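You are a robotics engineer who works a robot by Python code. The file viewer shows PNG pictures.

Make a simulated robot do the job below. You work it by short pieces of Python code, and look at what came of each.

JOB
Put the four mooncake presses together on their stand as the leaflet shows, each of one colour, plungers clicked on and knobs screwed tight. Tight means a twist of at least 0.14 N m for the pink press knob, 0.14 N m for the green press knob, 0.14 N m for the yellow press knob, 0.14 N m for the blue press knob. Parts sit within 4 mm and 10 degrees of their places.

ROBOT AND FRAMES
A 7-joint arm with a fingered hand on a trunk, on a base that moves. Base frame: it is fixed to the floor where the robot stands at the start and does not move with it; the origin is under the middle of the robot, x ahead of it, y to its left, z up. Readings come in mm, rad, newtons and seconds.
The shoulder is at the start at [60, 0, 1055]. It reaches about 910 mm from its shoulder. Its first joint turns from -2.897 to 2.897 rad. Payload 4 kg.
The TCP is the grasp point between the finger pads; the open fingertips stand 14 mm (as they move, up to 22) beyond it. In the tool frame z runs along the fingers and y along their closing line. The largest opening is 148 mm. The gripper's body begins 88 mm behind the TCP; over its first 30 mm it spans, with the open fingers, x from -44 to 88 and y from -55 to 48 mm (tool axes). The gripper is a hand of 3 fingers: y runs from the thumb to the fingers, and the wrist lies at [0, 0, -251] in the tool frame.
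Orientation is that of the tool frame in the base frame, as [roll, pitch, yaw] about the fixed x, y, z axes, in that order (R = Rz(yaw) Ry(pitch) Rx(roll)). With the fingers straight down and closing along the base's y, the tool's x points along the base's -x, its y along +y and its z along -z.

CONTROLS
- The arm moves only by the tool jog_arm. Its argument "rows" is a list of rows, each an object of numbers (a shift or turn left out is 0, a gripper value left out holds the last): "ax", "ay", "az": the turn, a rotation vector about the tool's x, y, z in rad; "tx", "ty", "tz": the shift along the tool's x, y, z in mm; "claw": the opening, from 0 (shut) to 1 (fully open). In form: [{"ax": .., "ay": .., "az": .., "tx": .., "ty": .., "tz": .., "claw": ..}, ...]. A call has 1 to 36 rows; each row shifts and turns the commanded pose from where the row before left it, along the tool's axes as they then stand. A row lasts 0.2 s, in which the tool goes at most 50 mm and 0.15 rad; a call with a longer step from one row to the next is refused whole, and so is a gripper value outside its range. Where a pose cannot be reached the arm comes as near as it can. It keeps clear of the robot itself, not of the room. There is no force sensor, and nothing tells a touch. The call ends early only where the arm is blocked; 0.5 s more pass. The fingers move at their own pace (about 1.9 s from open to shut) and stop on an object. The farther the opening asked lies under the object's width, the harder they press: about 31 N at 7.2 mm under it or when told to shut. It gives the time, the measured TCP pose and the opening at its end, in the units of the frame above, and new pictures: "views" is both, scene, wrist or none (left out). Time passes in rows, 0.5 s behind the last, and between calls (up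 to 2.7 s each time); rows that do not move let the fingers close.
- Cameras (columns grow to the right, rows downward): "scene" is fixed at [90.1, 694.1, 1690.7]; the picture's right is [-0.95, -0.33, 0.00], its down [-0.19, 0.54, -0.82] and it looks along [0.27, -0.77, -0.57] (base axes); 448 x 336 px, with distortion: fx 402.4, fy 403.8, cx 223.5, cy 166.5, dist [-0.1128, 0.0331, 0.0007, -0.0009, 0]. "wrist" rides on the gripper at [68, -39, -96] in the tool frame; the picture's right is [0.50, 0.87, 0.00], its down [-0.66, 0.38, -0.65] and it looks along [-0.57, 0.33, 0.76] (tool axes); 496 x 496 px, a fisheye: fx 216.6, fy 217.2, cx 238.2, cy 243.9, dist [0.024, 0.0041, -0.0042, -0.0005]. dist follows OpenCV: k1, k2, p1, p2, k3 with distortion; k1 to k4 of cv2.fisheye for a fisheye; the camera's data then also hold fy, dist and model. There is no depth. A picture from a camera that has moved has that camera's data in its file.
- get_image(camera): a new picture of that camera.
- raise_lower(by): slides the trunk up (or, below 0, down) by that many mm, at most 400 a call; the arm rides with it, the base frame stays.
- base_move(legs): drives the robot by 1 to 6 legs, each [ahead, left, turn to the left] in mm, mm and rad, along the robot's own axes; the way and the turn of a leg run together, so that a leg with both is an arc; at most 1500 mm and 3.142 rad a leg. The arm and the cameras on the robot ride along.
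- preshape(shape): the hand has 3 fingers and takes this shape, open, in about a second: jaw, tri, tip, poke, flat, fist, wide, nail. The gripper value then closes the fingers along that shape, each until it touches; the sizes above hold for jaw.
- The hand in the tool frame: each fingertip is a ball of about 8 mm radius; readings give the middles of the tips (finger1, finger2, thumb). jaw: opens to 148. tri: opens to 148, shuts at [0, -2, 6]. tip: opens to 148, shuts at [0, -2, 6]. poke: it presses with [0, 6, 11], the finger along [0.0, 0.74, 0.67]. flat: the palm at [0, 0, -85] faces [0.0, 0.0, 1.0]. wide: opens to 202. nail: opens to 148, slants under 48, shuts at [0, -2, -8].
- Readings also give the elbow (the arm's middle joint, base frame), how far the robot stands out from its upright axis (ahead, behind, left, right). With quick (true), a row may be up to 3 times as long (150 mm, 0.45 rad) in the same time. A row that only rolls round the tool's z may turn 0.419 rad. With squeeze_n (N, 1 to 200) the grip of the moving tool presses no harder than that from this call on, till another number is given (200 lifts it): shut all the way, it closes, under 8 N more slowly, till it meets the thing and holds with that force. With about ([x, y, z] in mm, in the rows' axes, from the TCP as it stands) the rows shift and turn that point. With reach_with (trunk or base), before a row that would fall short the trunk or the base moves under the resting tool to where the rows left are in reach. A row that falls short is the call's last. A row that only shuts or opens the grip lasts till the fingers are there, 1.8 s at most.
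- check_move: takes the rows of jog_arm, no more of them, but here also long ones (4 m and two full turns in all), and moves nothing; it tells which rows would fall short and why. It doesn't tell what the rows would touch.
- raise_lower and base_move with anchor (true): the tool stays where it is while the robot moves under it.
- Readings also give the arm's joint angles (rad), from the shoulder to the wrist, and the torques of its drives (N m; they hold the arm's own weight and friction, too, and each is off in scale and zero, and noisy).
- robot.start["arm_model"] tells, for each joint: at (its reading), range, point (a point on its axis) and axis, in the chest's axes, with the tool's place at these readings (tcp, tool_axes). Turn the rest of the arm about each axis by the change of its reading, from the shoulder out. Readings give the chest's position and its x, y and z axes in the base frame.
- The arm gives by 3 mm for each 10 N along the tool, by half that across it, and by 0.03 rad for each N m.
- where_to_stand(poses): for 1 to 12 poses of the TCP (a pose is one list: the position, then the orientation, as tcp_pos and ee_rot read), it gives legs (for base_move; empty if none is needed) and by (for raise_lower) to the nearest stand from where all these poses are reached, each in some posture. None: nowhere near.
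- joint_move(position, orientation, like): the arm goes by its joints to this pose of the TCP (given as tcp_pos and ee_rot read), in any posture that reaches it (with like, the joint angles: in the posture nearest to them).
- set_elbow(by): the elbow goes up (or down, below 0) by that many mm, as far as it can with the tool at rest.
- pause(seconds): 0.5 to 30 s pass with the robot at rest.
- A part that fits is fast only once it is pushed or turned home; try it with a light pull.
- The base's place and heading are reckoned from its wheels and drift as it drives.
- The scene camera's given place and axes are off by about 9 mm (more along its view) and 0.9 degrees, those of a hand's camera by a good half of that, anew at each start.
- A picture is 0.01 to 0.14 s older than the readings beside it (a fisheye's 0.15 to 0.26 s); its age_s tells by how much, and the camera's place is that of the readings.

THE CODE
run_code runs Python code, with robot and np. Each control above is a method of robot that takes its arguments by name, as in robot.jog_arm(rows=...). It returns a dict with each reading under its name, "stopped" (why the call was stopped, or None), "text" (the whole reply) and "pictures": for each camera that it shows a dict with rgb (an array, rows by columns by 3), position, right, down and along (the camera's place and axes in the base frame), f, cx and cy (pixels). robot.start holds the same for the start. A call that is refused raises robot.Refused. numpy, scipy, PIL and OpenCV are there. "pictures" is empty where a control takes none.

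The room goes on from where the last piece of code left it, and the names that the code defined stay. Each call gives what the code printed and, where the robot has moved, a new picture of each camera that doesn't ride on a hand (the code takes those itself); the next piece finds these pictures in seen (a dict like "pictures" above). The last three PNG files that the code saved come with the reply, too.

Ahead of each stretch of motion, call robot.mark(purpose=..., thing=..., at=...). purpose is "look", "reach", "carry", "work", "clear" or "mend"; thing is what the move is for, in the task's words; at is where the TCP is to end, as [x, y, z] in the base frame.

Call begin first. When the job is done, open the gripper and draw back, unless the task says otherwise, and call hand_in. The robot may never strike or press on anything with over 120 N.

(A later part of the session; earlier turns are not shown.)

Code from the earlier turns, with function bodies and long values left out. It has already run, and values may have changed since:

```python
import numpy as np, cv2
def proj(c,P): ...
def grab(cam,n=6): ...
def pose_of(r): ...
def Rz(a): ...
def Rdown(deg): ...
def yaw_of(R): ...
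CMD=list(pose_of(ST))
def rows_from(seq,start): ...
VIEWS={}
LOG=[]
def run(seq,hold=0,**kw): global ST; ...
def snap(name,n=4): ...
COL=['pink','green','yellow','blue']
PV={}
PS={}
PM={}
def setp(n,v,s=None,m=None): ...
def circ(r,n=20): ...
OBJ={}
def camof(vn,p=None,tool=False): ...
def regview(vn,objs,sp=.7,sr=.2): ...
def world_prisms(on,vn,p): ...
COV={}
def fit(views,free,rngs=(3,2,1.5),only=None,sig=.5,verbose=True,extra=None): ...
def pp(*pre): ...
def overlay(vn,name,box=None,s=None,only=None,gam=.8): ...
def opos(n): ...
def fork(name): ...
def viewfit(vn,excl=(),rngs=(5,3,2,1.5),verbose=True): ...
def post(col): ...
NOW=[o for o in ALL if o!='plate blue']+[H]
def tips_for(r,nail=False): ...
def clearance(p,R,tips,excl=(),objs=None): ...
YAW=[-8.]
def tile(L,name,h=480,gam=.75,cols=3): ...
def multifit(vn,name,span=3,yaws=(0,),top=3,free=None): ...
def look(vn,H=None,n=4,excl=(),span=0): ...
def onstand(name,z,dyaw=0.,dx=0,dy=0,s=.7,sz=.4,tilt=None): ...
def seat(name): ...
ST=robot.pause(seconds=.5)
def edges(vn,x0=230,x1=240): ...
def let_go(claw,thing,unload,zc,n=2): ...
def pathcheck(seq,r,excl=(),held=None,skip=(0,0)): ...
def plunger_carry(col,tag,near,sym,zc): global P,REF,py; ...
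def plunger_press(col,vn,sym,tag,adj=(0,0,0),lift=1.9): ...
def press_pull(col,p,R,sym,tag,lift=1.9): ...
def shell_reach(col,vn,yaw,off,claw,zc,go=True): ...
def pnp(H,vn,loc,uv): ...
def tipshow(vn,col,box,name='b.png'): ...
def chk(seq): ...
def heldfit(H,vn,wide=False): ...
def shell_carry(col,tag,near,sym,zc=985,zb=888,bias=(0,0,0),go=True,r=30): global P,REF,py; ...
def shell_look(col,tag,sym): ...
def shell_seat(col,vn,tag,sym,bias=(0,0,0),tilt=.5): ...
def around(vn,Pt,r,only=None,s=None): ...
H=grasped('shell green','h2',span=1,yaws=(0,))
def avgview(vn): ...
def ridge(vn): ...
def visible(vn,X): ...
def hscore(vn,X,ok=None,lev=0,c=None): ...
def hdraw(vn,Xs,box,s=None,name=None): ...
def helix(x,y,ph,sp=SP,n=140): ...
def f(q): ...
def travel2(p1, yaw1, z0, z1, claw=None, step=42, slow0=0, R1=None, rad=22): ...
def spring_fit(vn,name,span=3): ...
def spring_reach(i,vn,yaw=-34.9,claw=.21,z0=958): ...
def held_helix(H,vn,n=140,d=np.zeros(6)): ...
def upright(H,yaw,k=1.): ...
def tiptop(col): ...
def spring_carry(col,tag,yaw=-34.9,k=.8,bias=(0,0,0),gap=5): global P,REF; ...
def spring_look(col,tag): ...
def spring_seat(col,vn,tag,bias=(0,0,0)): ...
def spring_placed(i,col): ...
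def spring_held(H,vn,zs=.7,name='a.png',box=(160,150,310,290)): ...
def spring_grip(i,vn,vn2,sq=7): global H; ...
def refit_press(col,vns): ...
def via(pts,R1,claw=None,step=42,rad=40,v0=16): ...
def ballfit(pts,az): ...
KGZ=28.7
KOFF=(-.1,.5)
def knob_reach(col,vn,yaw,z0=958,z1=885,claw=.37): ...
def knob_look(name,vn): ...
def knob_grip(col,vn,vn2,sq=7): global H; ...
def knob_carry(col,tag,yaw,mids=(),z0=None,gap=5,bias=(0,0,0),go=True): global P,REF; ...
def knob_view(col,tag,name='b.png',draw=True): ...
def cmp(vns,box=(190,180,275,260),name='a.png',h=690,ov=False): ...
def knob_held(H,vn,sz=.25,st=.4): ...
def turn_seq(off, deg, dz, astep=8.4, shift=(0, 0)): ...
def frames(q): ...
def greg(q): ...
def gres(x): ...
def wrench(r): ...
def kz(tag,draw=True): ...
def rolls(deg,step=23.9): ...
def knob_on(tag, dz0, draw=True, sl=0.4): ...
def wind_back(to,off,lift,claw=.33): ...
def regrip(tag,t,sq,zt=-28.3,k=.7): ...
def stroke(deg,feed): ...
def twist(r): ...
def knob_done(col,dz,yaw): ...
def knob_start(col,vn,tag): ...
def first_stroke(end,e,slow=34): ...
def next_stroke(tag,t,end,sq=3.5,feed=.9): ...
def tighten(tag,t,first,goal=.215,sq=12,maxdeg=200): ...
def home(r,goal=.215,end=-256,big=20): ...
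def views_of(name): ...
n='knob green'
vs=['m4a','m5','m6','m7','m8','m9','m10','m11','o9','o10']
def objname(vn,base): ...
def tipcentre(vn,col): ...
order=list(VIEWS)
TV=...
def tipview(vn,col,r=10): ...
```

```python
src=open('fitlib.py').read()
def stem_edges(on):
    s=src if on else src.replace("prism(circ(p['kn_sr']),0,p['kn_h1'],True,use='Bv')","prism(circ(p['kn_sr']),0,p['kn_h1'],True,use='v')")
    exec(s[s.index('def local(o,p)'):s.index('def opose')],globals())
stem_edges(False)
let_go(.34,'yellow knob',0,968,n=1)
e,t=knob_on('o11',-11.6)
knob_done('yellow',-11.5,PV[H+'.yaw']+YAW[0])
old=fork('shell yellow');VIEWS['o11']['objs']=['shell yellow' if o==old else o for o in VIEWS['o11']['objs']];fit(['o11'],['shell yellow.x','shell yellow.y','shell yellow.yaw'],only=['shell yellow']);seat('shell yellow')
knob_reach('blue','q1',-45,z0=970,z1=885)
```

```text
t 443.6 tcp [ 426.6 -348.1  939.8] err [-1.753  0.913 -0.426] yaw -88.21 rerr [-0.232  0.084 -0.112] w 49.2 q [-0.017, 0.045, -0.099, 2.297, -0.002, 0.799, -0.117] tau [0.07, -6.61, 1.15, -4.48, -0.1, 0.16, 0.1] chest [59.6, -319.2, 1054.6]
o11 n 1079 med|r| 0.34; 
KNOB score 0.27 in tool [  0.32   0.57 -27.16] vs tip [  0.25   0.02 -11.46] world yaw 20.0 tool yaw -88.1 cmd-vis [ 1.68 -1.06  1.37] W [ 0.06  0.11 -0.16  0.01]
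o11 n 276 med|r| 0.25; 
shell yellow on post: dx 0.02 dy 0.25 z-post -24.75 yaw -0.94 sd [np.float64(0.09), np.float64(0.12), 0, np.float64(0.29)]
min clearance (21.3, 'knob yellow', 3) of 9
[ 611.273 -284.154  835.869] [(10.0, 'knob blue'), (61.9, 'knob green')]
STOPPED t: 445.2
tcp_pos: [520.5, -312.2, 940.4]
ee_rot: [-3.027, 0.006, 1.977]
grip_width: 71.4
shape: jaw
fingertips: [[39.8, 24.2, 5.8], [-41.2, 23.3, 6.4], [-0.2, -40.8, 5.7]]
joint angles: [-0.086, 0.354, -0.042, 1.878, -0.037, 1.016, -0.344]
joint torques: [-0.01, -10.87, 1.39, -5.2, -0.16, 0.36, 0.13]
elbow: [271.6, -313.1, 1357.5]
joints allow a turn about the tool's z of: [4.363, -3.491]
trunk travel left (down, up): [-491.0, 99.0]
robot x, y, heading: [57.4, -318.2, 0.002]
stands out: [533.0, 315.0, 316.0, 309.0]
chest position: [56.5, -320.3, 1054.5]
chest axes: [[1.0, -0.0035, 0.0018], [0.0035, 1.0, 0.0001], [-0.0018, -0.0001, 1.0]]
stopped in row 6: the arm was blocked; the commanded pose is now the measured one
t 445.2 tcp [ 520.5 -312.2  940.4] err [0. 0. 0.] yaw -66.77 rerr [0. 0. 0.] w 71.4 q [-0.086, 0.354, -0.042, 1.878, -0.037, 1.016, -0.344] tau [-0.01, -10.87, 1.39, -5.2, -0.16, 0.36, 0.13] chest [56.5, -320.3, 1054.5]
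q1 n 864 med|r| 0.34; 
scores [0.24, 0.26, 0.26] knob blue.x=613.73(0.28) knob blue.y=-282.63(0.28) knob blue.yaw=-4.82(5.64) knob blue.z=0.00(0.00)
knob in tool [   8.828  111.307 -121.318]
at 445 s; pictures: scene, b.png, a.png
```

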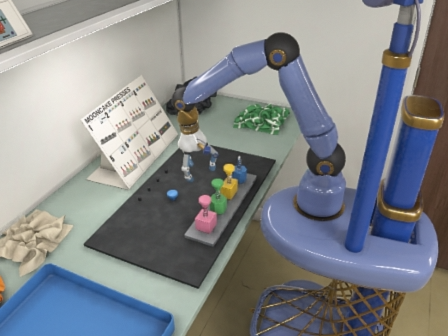

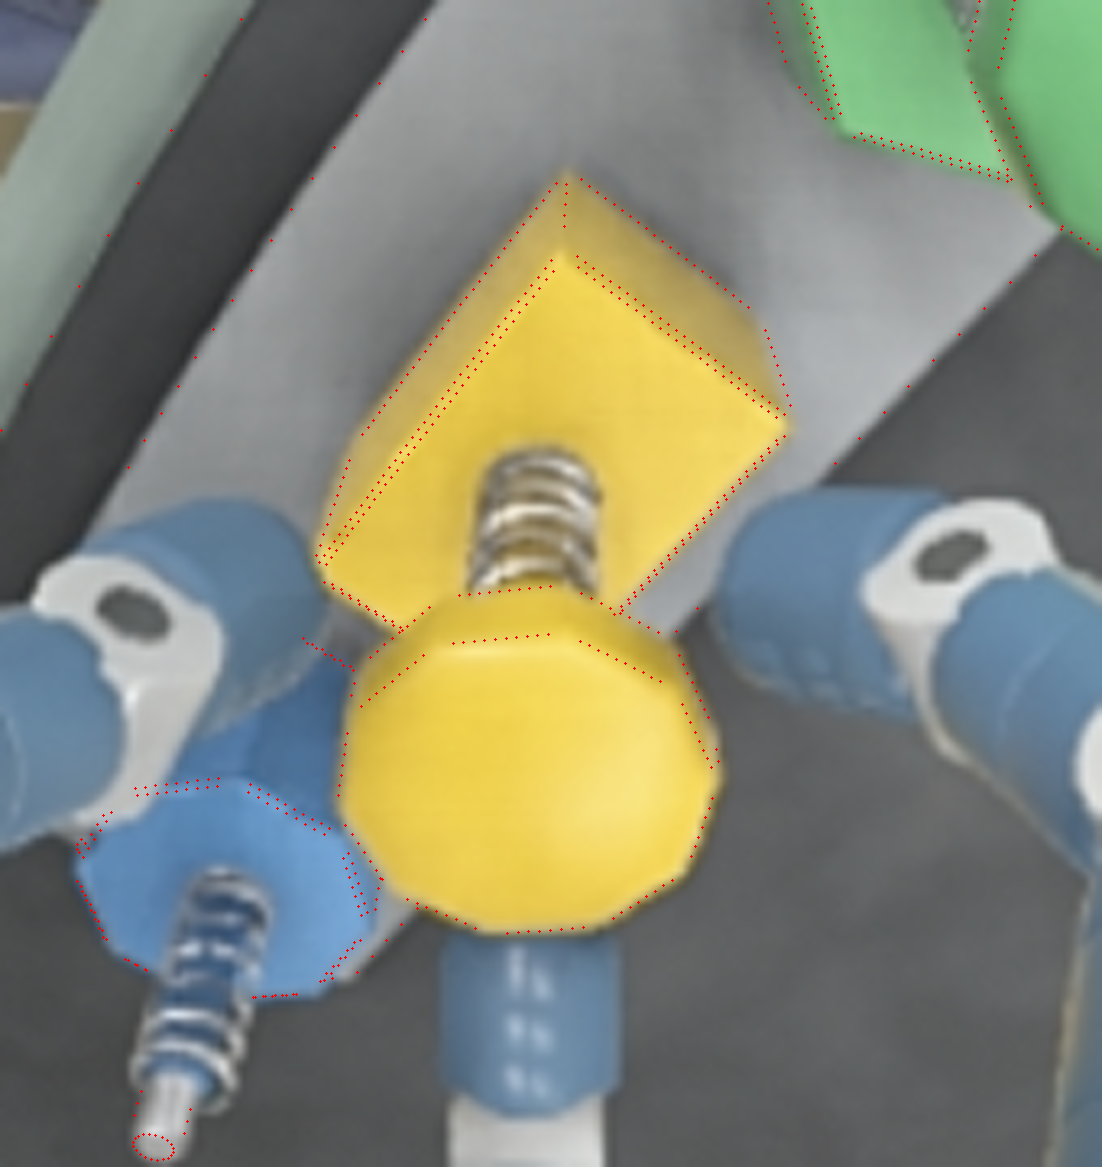

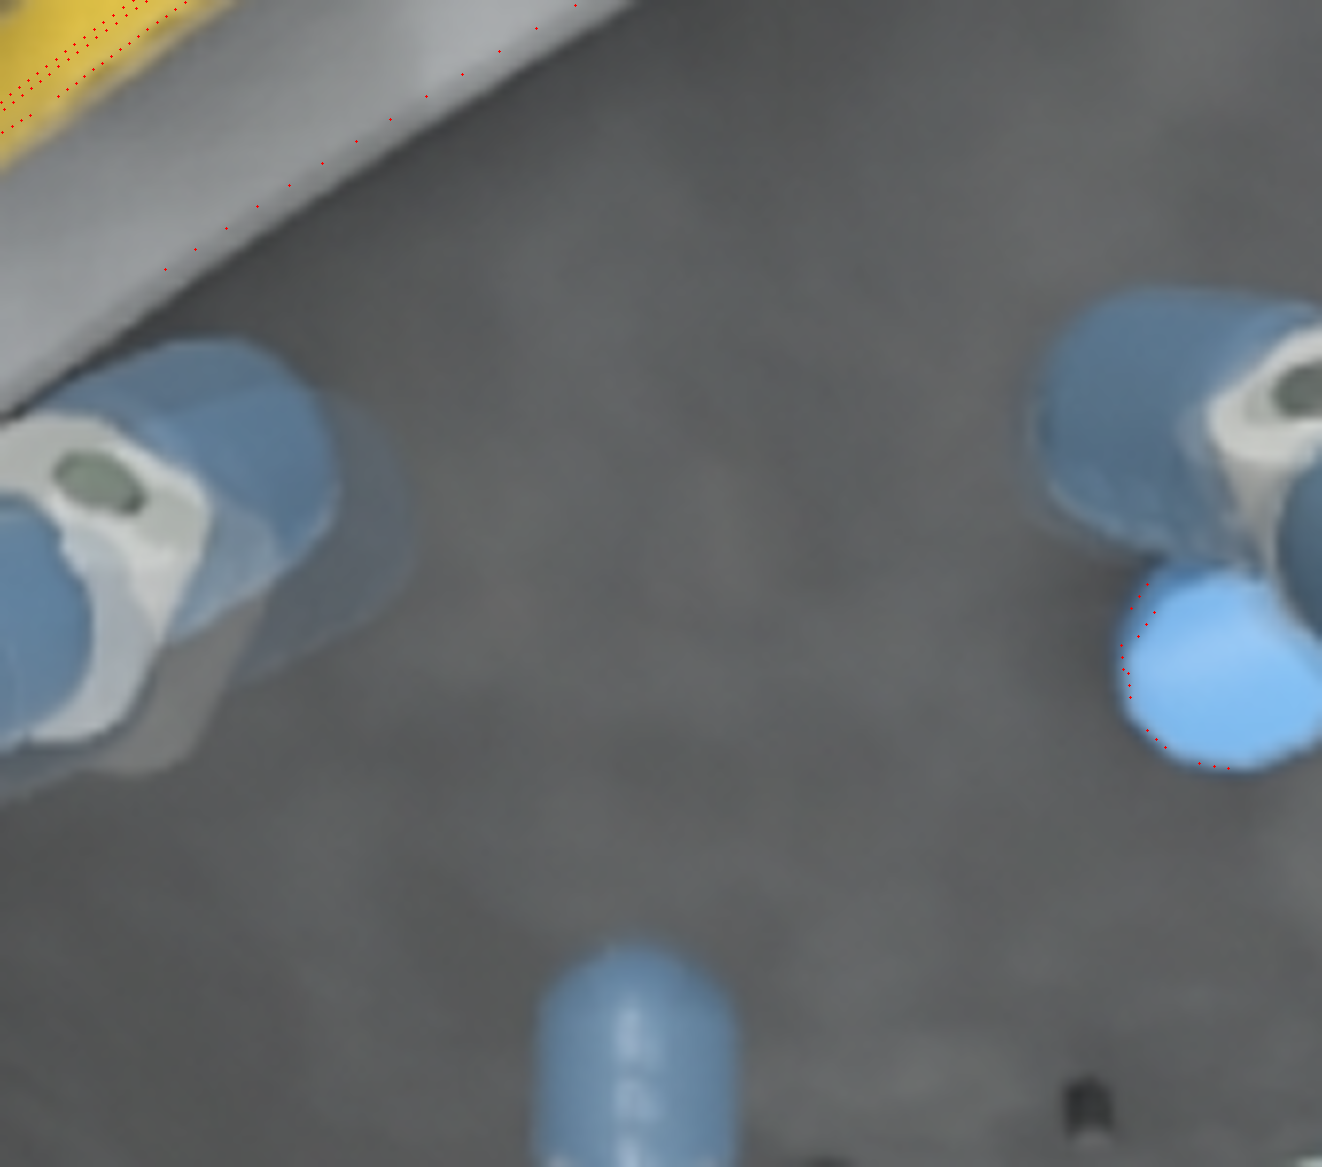

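```python
import inspect
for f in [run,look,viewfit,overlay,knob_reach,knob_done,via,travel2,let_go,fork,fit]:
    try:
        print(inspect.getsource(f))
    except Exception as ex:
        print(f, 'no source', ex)
rw=robot.get_image(camera='wrist'); rs=robot.get_image(camera='scene')
print(rw['text'])
from PIL import Image
Image.fromarray(rw['pictures']['wrist']['rgb']).resize((992,992),Image.LANCZOS).save('w.png')
Image.fromarray(rs['pictures']['scene']['rgb']).resize((1344,1008),Image.LANCZOS).save('s.png')
```

```text
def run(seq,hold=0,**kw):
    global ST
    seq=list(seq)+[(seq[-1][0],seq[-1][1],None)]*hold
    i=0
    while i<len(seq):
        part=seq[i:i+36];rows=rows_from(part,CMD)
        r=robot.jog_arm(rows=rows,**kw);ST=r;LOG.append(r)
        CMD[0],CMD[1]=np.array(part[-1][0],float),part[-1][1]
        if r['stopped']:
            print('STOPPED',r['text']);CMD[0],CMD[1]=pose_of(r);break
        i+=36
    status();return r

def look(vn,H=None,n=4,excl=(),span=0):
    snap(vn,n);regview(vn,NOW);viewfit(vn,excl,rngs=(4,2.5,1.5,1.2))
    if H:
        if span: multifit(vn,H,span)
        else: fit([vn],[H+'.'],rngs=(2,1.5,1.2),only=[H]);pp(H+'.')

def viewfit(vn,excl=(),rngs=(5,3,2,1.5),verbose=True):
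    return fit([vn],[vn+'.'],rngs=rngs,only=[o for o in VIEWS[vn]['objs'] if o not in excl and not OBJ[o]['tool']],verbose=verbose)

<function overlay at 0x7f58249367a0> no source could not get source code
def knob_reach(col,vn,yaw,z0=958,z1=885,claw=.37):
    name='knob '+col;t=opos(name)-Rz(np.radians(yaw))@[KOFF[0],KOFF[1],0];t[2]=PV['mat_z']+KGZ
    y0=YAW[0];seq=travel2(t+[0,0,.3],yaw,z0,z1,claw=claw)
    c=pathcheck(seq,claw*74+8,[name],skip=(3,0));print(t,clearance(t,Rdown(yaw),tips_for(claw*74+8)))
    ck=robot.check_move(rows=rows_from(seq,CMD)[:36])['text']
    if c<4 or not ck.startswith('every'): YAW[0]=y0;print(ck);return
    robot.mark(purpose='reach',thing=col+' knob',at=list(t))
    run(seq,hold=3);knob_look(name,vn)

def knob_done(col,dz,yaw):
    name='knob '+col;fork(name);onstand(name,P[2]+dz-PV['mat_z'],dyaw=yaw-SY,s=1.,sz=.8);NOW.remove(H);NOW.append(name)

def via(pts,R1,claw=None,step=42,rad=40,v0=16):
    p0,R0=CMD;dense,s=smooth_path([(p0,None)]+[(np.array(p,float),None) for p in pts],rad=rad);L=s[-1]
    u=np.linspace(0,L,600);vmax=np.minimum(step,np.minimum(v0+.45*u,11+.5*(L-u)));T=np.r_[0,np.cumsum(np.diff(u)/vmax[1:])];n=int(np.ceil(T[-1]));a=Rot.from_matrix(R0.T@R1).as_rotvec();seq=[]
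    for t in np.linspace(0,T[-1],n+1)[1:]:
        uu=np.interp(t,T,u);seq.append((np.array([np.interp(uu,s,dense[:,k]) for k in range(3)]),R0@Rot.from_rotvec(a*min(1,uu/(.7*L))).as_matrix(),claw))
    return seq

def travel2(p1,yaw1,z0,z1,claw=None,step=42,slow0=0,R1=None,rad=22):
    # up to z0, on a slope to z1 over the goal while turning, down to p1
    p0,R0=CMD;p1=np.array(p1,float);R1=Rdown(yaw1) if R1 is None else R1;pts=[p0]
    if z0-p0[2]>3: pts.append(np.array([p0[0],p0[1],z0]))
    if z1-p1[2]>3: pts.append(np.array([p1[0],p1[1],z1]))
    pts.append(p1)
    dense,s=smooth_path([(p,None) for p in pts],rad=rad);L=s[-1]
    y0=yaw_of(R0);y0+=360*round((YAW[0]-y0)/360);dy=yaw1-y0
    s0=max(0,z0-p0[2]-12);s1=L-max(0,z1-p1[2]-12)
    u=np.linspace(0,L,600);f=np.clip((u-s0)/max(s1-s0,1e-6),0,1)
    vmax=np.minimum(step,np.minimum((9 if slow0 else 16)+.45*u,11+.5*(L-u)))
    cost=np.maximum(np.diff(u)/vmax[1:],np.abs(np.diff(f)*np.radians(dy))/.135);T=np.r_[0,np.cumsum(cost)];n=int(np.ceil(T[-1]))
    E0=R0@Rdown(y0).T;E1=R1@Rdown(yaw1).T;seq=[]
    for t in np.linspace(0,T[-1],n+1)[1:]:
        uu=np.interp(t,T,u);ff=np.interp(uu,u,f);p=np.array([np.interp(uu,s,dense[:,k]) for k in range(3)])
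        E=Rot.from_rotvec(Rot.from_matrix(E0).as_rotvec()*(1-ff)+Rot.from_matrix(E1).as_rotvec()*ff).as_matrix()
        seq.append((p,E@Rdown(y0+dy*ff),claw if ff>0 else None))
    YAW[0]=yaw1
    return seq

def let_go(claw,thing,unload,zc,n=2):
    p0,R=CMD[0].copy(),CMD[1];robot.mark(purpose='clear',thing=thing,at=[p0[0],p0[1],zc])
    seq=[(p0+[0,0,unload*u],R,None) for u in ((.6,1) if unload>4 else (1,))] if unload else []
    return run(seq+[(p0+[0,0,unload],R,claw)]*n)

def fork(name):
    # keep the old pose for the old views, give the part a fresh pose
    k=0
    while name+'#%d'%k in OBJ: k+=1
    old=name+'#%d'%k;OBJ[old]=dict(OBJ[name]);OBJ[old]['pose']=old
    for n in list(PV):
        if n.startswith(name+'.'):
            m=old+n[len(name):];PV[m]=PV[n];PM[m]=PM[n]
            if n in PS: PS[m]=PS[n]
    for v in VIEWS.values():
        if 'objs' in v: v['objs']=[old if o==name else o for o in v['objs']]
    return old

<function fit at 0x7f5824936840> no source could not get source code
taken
at 445 s; pictures: w.png, s.png
```

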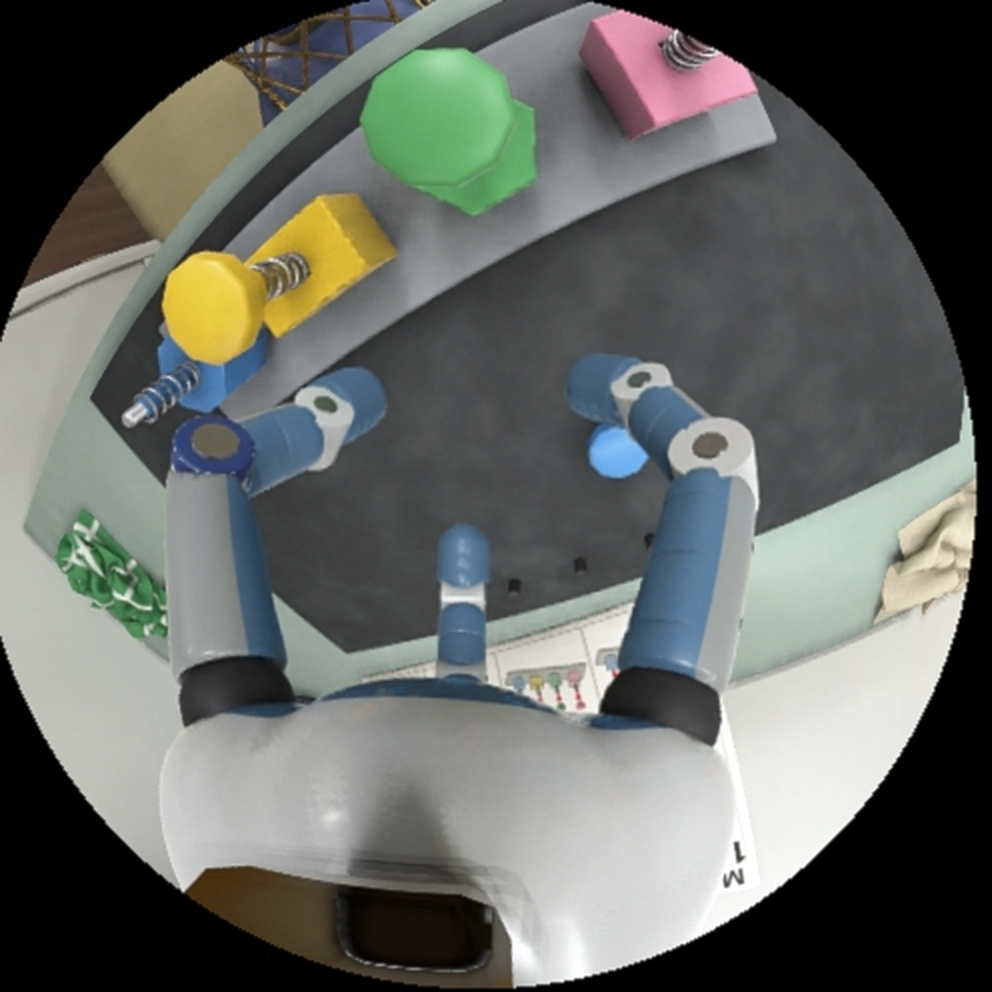

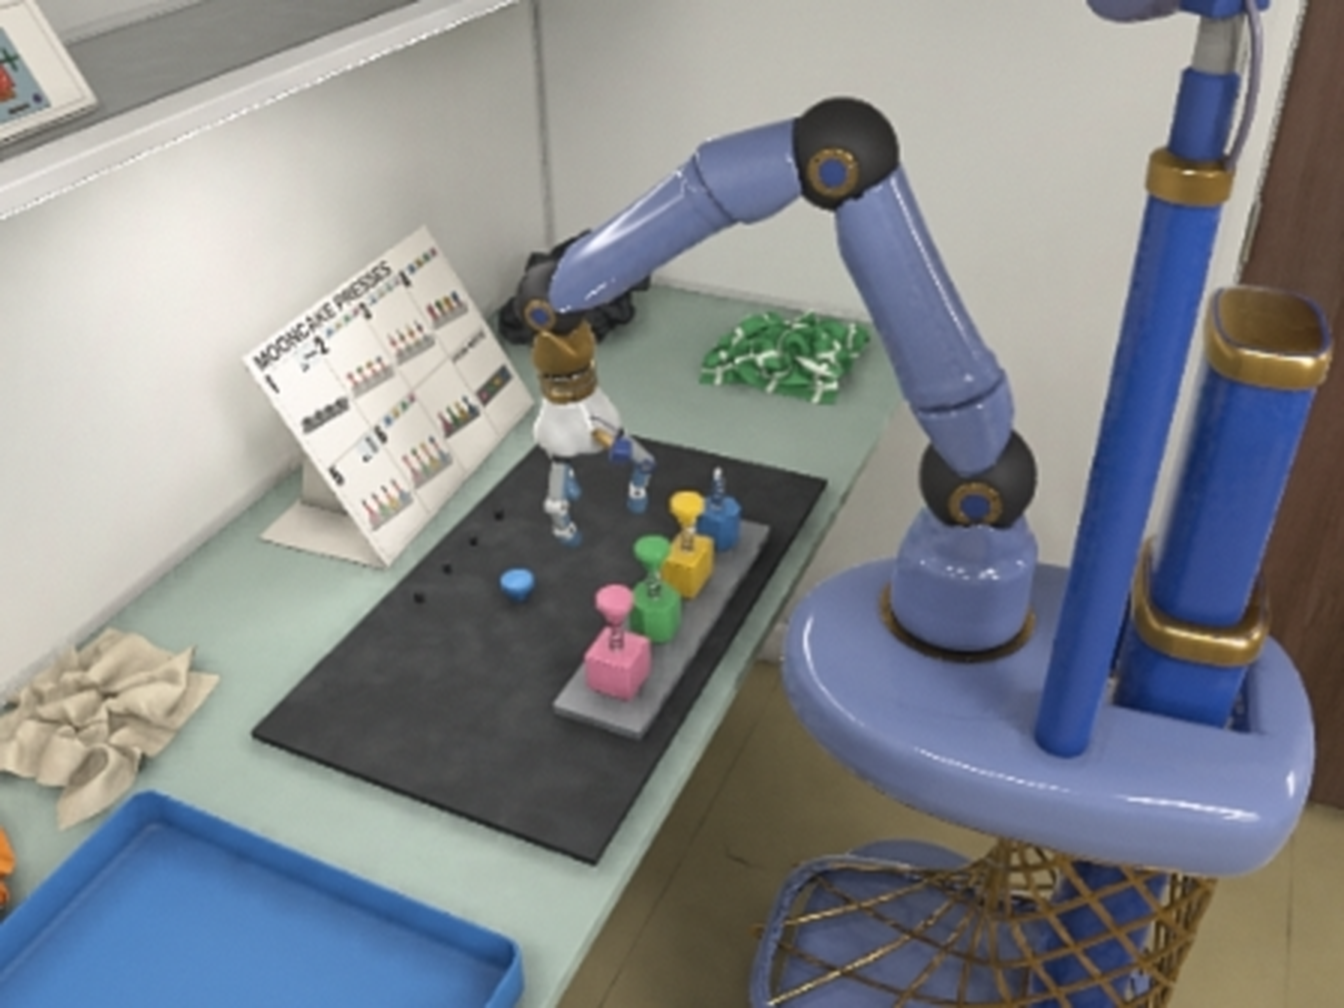

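```python
print(LOG[-1]['text']); print(LOG[-2]['text'][:900])
PV['knob blue.x']=611.56;PV['knob blue.y']=-283.73
print('pose ST',pose_of(ST))
c=snap('m1',4);print(c['position'] if 'position' in c else c.keys())
print(VIEWS['q1'].get('position'))
regview('m1',NOW)
overlay('m1','a.png',(0,0,496,330))
```

```text
t: 445.2
tcp_pos: [520.5, -312.2, 940.4]
ee_rot: [-3.027, 0.006, 1.977]
grip_width: 71.4
shape: jaw
fingertips: [[39.8, 24.2, 5.8], [-41.2, 23.3, 6.4], [-0.2, -40.8, 5.7]]
joint angles: [-0.086, 0.354, -0.042, 1.878, -0.037, 1.016, -0.344]
joint torques: [-0.01, -10.87, 1.39, -5.2, -0.16, 0.36, 0.13]
elbow: [271.6, -313.1, 1357.5]
joints allow a turn about the tool's z of: [4.363, -3.491]
trunk travel left (down, up): [-491.0, 99.0]
robot x, y, heading: [57.4, -318.2, 0.002]
stands out: [533.0, 315.0, 316.0, 309.0]
chest position: [56.5, -320.3, 1054.5]
chest axes: [[1.0, -0.0035, 0.0018], [0.0035, 1.0, 0.0001], [-0.0018, -0.0001, 1.0]]
stopped in row 6: the arm was blocked; the commanded pose is now the measured one
t: 443.6
tcp_pos: [426.6, -348.1, 939.8]
ee_rot: [-3.14, 0.004, 1.602]
grip_width: 49.2
shape: jaw
fingertips: [[27.8, 16.1, 6.0], [-28.1, 16.2, 5.7], [-0.1, -33.6, 6.2]]
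joint angles: [-0.017, 0.045, -0.099, 2.297, -0.002, 0.799, -0.117]
joint torques: [0.07, -6.61, 1.15, -4.48, -0.1, 0.16, 0.1]
elbow: [170.3, -323.0, 1390.3]
joints allow a turn about the tool's z of: [3.142, -2.793]
trunk travel left (down, up): [-490.0, 100.0]
robot x, y, heading: [57.8, -318.1, 0.002]
stands out: [417.0, 316.0, 316.0, 309.0]
chest position: [59.6, -319.2, 1054.6]
chest axes: [[1.0, -0.0037, 0.0], [0.0037, 1.0, -0.0001], [0.0, 0.0001, 1.0]]
pose ST (array([ 520.5, -312.2,  940.4]), array([[-0.395,  0.913, -0.103],
       [ 0.919,  0.392, -0.051],
       [-0.006, -0.114, -0.993]]))
[ 470.8 -261.1 1037.4]
[ 470.8 -261.1 1037.4]
at 445 s; pictures: a.png
```

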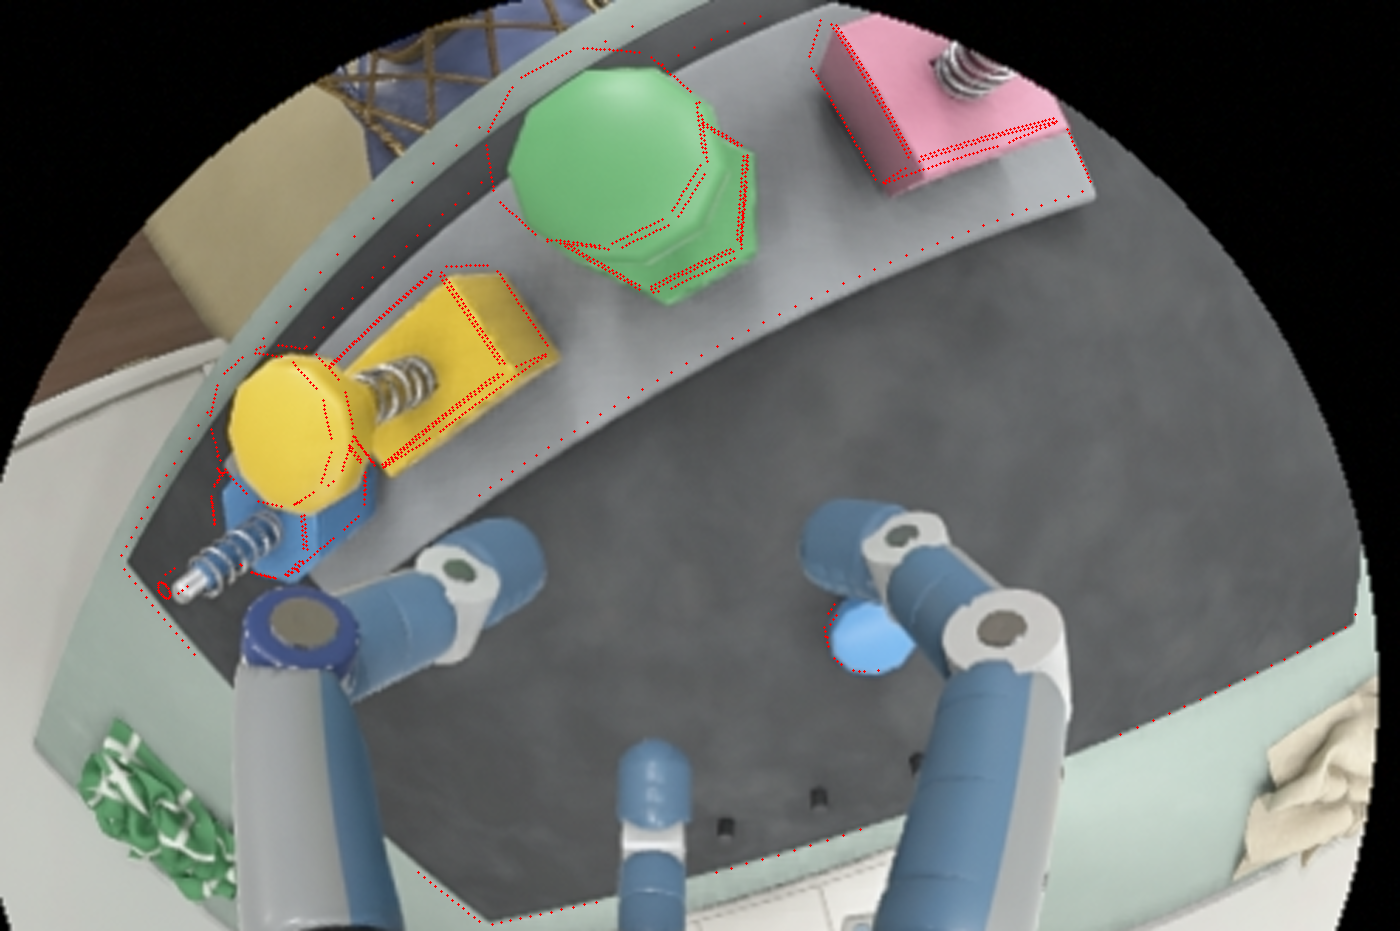

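```python
pp('stand.');pp('mat')
print({k:(OBJ[k]['pose'],{kk:vv for kk,vv in OBJ[k].items() if kk in('parent','on','tool','rel')}) for k in NOW})
print([k for k in PV if k.startswith('shell yellow.') or k.startswith('knob yellow.') or k.startswith('plunger yellow.')], [PV[k] for k in PV if k.startswith('shell yellow.')])
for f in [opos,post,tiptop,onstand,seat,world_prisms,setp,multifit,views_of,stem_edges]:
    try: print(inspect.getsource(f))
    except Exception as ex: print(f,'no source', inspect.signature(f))
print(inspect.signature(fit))
print(list(VIEWS)[-30:])
```

```text
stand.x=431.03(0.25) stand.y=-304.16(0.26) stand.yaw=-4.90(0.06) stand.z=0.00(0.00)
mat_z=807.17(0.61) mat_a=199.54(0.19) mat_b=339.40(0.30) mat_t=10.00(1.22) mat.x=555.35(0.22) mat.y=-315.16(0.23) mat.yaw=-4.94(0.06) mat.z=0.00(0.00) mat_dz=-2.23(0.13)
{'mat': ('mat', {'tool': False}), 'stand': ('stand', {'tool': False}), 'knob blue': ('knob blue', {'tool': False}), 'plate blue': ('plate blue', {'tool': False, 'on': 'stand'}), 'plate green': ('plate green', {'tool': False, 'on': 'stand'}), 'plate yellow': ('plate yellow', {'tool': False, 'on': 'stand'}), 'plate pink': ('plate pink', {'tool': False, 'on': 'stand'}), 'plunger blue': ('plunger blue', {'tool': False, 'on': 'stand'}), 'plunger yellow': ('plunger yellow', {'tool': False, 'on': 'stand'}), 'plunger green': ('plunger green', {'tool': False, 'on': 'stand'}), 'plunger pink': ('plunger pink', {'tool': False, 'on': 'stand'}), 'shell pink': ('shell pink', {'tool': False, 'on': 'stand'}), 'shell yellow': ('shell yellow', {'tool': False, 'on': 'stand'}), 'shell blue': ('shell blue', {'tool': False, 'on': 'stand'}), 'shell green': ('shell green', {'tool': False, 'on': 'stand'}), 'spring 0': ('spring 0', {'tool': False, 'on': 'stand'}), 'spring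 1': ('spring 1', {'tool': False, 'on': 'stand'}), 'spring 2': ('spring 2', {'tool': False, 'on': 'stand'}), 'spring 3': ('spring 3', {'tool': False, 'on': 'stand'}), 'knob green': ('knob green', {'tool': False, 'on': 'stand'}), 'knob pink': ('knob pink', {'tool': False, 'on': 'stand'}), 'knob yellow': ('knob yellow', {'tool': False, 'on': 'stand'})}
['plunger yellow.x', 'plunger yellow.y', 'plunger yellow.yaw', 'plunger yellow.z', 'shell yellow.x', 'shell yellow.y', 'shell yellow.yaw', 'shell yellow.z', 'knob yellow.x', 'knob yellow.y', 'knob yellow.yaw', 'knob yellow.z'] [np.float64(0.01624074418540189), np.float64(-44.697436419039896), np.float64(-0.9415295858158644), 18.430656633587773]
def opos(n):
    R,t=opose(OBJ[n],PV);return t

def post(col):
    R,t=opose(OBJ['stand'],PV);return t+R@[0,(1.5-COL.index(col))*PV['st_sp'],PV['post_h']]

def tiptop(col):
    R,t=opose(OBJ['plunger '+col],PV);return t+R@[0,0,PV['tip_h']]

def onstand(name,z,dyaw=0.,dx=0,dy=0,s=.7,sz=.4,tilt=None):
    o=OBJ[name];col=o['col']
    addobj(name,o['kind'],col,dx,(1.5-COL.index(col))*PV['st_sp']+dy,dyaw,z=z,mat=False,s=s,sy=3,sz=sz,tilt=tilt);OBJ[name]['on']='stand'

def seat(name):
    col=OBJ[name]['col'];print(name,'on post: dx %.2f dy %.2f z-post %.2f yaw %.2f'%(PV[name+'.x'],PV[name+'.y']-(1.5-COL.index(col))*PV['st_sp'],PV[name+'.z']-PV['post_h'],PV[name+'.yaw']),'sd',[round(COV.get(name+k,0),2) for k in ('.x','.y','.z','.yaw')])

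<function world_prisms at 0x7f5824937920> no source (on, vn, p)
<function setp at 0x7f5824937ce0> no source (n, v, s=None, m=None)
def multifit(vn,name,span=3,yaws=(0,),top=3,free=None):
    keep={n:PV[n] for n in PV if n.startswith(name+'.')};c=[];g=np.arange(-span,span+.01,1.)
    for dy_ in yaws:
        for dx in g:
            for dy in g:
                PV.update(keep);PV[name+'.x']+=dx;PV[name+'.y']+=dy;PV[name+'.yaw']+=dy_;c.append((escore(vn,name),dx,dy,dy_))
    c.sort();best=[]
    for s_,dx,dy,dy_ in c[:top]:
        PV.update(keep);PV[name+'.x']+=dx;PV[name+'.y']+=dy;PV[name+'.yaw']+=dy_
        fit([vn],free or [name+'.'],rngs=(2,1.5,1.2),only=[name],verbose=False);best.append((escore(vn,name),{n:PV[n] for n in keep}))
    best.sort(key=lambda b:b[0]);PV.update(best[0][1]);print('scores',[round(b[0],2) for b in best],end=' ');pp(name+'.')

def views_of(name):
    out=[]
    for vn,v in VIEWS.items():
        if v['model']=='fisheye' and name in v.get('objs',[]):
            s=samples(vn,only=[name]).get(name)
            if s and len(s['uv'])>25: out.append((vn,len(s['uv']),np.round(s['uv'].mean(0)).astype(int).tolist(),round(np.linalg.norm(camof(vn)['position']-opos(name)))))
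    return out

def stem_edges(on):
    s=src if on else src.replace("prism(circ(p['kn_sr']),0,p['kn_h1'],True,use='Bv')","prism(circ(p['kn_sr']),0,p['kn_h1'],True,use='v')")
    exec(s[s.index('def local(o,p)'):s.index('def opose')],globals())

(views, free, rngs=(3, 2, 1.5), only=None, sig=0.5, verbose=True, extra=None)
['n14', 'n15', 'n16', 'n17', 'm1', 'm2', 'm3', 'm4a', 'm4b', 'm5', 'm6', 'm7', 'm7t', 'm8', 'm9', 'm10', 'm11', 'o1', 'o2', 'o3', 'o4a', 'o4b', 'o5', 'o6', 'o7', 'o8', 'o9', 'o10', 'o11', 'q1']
at 445 s; pictures: none, as the robot has not moved
```

```python
VIEWS['r1']=VIEWS.pop('m1')
for k in [k for k in PV if k.startswith('m1.')]:
    for D in (PV,PM,PS):
        if k in D: D['r1'+k[2:]]=D.pop(k)
VIEWS.pop('q1')
STAND_OLD={k:PV[k] for k in PV if k.startswith('stand.')}
print({k:(PV[k],PS.get(k)) for k in PV if k.startswith('r1.')})
fit(['r1'],['r1.'],rngs=(4,2.5,1.5,1.2),only=['mat']);pp('r1.')
for k,v,s in (('stand.x',435.5,6),('stand.y',-303,6),('stand.yaw',-4.9,2)): setp(k,v,s)
ons=[o for o in NOW if o=='stand' or o.startswith('shell') or o.startswith('knob') and o!='knob blue']
fit(['r1'],['stand.x','stand.y','stand.yaw'],rngs=(6,4,3,2,1.5),only=ons);pp('stand.')
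fit(['r1'],['r1.','stand.x','stand.y','stand.yaw'],rngs=(2,1.5,1.2));pp('stand.');pp('r1.')
overlay('r1','a.png',(0,0,496,330))
print([ (k,v['model']) for k,v in VIEWS.items() if v['model']!='fisheye'])
```

```text
{'r1.dx': (0.0, 0.7), 'r1.ax': (0.0, 0.2), 'r1.dy': (0.0, 0.7), 'r1.ay': (0.0, 0.2), 'r1.dz': (0.0, 0.7), 'r1.az': (0.0, 0.2)}
r1 n 85 med|r| 0.10; 
r1.dx=-0.56(0.56) r1.ax=-0.44(0.08) r1.dy=-0.22(0.64) r1.ay=0.15(0.09) r1.dz=1.10(0.42) r1.az=-0.24(0.10)
r1 n 991 med|r| 0.53; 
stand.x=435.00(0.04) stand.y=-303.22(0.05) stand.yaw=-4.96(0.03) stand.z=0.00(0.00)
r1 n 1123 med|r| 0.34; 
stand.x=432.22(0.28) stand.y=-304.20(0.34) stand.yaw=-4.87(0.09) stand.z=0.00(0.00)
r1.dx=-3.29(0.29) r1.ax=-0.19(0.03) r1.dy=-0.54(0.28) r1.ay=-0.03(0.04) r1.dz=2.38(0.08) r1.az=0.01(0.08)
[('S0', 'radial')]
at 445 s; pictures: a.png
```

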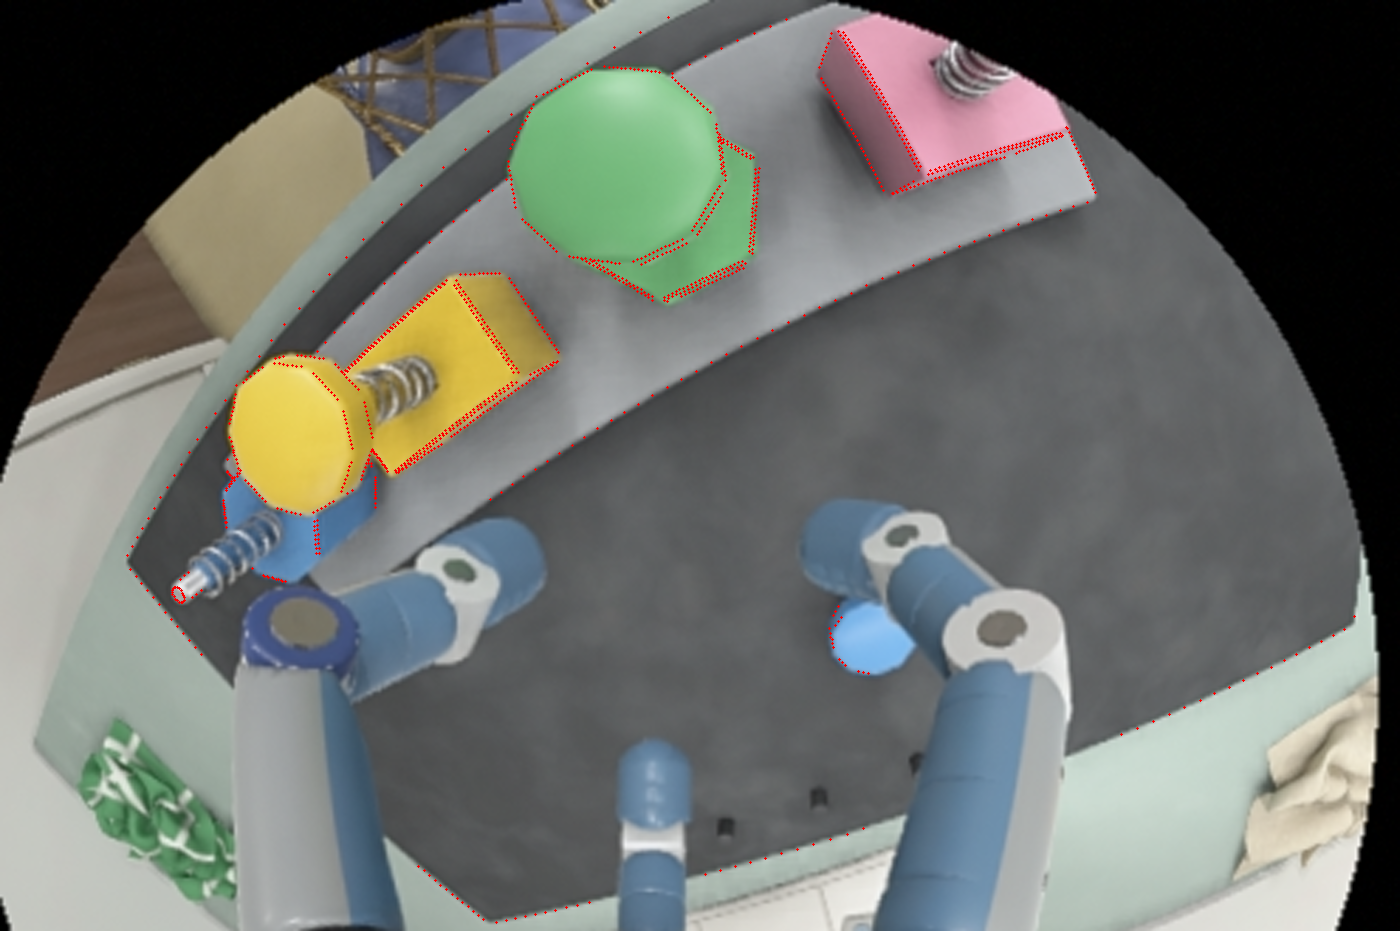

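```python
for k in ('dx','dy','dz'): setp('r1.'+k,PV['r1.'+k],4,0.)
for k in ('ax','ay','az'): setp('r1.'+k,PV['r1.'+k],.5,0.)
fit(['r1'],['r1.','stand.x','stand.y','stand.yaw'],rngs=(2,1.5,1.2));pp('stand.');pp('r1.')
# scene: first picture against now
S0=VIEWS['S0']['rgb'].astype(float); S1=grab('scene',8)['rgb'].astype(float)
print(S0.shape,S1.shape)
def cr(a): return cv2.resize(np.clip(a,0,255).astype(np.uint8)[150:260,170:280],None,fx=6,fy=6,interpolation=cv2.INTER_CUBIC)
d=128+2*(S1-S0)
Image.fromarray(np.hstack([cr(S0),cr(S1),cr(d)])).save('s.png')
keep=dict(PV)
for nm in ['shell yellow','knob yellow','knob green','shell green','shell pink','shell blue']:
    a={k:round(float(PV[k]),2) for k in PV if k.startswith(nm+'.')}
    fit(['r1'],[nm+'.x',nm+'.y',nm+'.yaw'],rngs=(2,1.5,1.2),only=[nm],verbose=False);print(a);pp(nm+'.')
PV.update(keep)
```

```text
r1 n 1119 med|r| 0.28; 
stand.x=431.10(0.21) stand.y=-304.22(0.33) stand.yaw=-4.91(0.07) stand.z=0.00(0.00)
r1.dx=-4.56(0.23) r1.ax=-0.20(0.03) r1.dy=-0.50(0.29) r1.ay=-0.14(0.04) r1.dz=2.62(0.08) r1.az=0.02(0.07)
(336, 448, 3) (336, 448, 3)
{'shell yellow.x': 0.02, 'shell yellow.y': -44.7, 'shell yellow.yaw': -0.94, 'shell yellow.z': 18.43}
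shell yellow.x=-0.05(0.11) shell yellow.y=-45.23(0.13) shell yellow.yaw=-0.41(0.39) shell yellow.z=18.43(0.00)
{'knob yellow.x': 0.0, 'knob yellow.y': -44.95, 'knob yellow.yaw': -83.09, 'knob yellow.z': 104.49}
knob yellow.x=0.00(0.06) knob yellow.y=-44.96(0.07) knob yellow.yaw=-82.81(0.99) knob yellow.z=104.49(0.00)
{'knob green.x': 0.0, 'knob green.y': 44.97, 'knob green.yaw': -42.3, 'knob green.z': 105.39}
knob green.x=0.20(0.05) knob green.y=45.23(0.05) knob green.yaw=-35.65(0.77) knob green.z=105.39(0.04)
{'shell green.x': 0.11, 'shell green.y': 45.38, 'shell green.yaw': -4.17, 'shell green.z': 18.73}
shell green.x=0.08(0.28) shell green.y=45.16(0.25) shell green.yaw=0.78(1.26) shell green.z=18.73(0.00)
{'shell pink.x': 0.21, 'shell pink.y': 135.14, 'shell pink.yaw': -1.77, 'shell pink.z': 18.43}
shell pink.x=0.16(0.18) shell pink.y=134.84(0.12) shell pink.yaw=0.55(0.51) shell pink.z=18.43(0.00)
{'shell blue.x': -0.28, 'shell blue.y': -135.3, 'shell blue.yaw': -0.05, 'shell blue.z': 18.73}
shell blue.x=-0.41(0.40) shell blue.y=-135.00(0.47) shell blue.yaw=0.38(2.32) shell blue.z=18.73(0.00)
at 445 s; pictures: s.png
```

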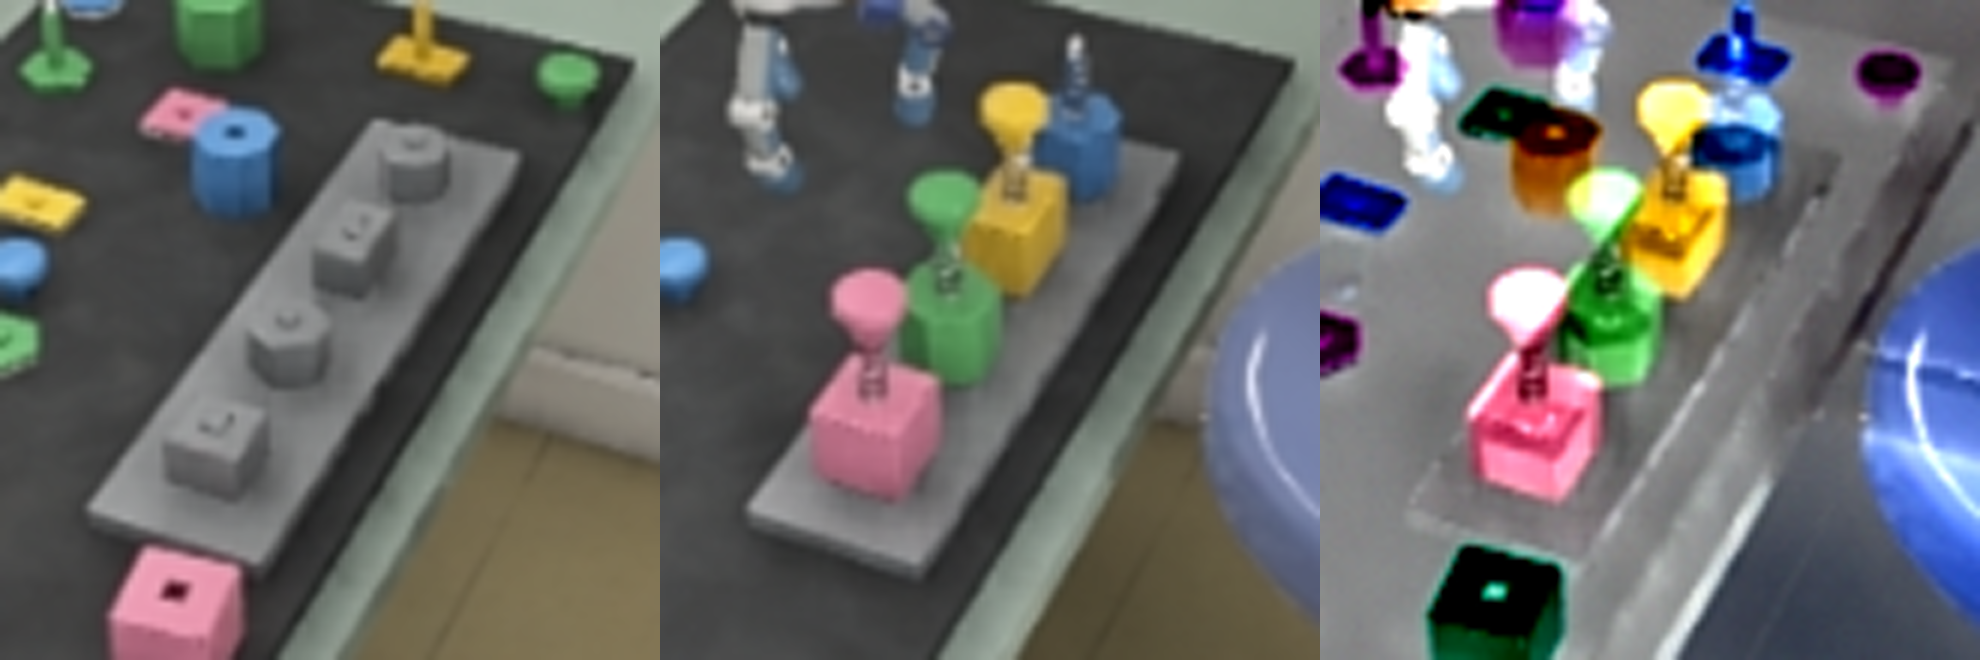

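```python
for k,v in STAND_OLD.items(): setp(k,v,.25 if k!='stand.yaw' else .06) if k!='stand.z' else None
r=robot.pause(seconds=.5);ST=r;print(r['text']);print(wrench(r).round(2))
CMD[0],CMD[1]=pose_of(r);YAW[0]=yaw_of(CMD[1]);print(YAW)
look('r2',n=4);pp('r2.');overlay('r2','a.png',(0,0,496,330))
```

```text
t: 445.9
tcp_pos: [521.2, -312.5, 938.0]
ee_rot: [-3.035, 0.004, 1.979]
grip_width: 80.6
shape: jaw
fingertips: [[42.3, 24.0, 6.2], [-42.0, 24.4, 6.0], [-0.1, -48.2, 5.9]]
joint angles: [-0.082, 0.349, -0.04, 1.885, -0.033, 1.005, -0.349]
joint torques: [0.15, -11.45, 1.1, -4.43, -0.1, 0.18, 0.1]
elbow: [268.9, -309.6, 1359.7]
trunk travel left (down, up): [-491.0, 99.0]
robot x, y, heading: [57.8, -318.2, 0.002]
stands out: [535.0, 316.0, 316.0, 309.0]
chest position: [60.1, -319.8, 1055.6]
chest axes: [[1.0, -0.0037, 0.0001], [0.0037, 1.0, -0.0001], [-0.0001, 0.0001, 1.0]]
[-0.2   0.03  0.28  0.01]
[np.float64(-66.63617445747829)]
r2 n 1164 med|r| 0.33; 
r2.dx=0.68(0.05) r2.ax=0.08(0.03) r2.dy=0.30(0.07) r2.ay=-0.10(0.03) r2.dz=-0.30(0.08) r2.az=0.06(0.03)
at 446 s; pictures: scene, a.png
```

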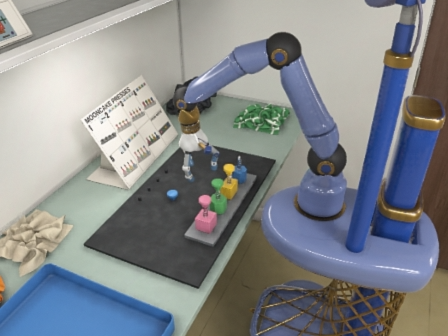

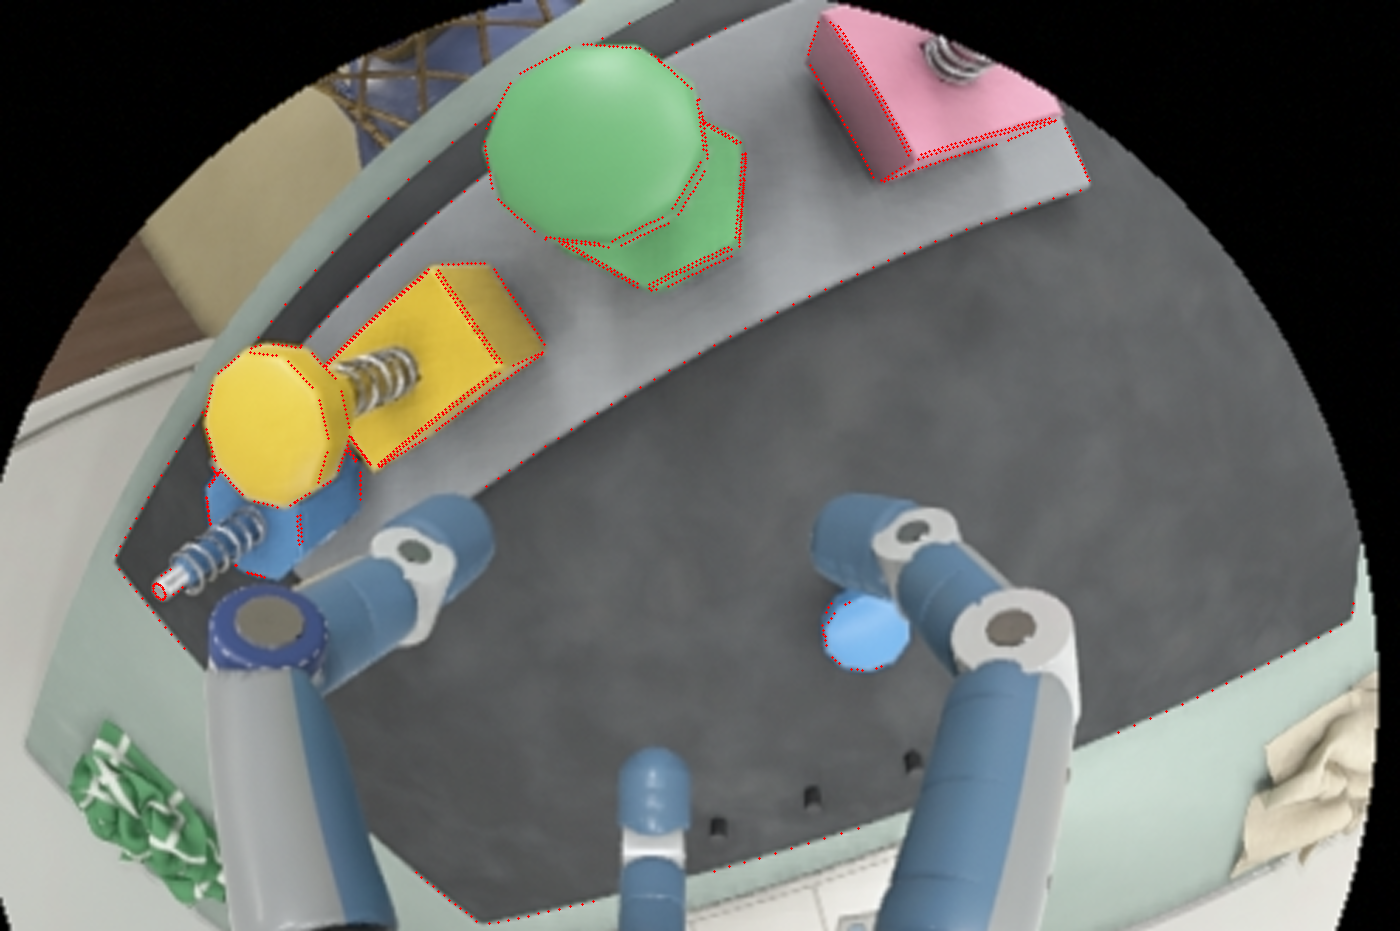

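```python
def knob_reach2(col,vn,yaw,z1=885,claw=.37,purpose='reach'):
    name='knob '+col;t=opos(name)-Rz(np.radians(yaw))@[KOFF[0],KOFF[1],0];t[2]=PV['mat_z']+KGZ
    y0=YAW[0];seq=travel2(t+[0,0,.3],yaw,CMD[0][2],z1,claw=claw)
    c=pathcheck(seq,claw*74+8,[name]);print(t,clearance(t,Rdown(yaw),tips_for(claw*74+8)))
    for p,R,cc in seq: print(p.round(1),round(yaw_of(R),1),round(np.degrees(np.arccos(-R[2,2])),1),cc, clearance(p,R,tips_for(claw*74+8))[:1])
    ck=robot.check_move(rows=rows_from(seq,CMD)[:36])['text'];print(ck)
    return seq,t
y0=YAW[0];seq,t=knob_reach2('blue','q1',-45)
print(KOFF,KGZ)
```

```text
min clearance (40.9, 'knob yellow', 0) of 6
[ 611.277 -284.154  835.869] [(10.1, 'knob blue'), (61.9, 'knob green')]
[ 536.8 -307.6  928.8] -63.1 5.1 0.37 [(40.9, 'knob yellow')]
[ 560.6 -300.1  914.8] -57.8 3.6 0.37 [(63.8, 'knob yellow')]
[ 592.6 -290.   896. ] -50.7 1.6 0.37 [(44.7, 'knob blue')]
[ 610.7 -284.3  870.2] -45.0 0.0 0.37 [(24.9, 'knob blue')]
[ 611.3 -284.2  849.3] -45.0 0.0 0.37 [(11.6, 'knob blue')]
[ 611.3 -284.2  836.2] -45.0 0.0 0.37 [(10.1, 'knob blue')]
every row is in reach
fingertips at the last pose, as now bent (base frame): [[598.0, -236.0, 831.0], [658.0, -295.0, 831.0], [577.0, -316.0, 831.0]]
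(-0.1, 0.5) 28.7
at 446 s; pictures: scene
```

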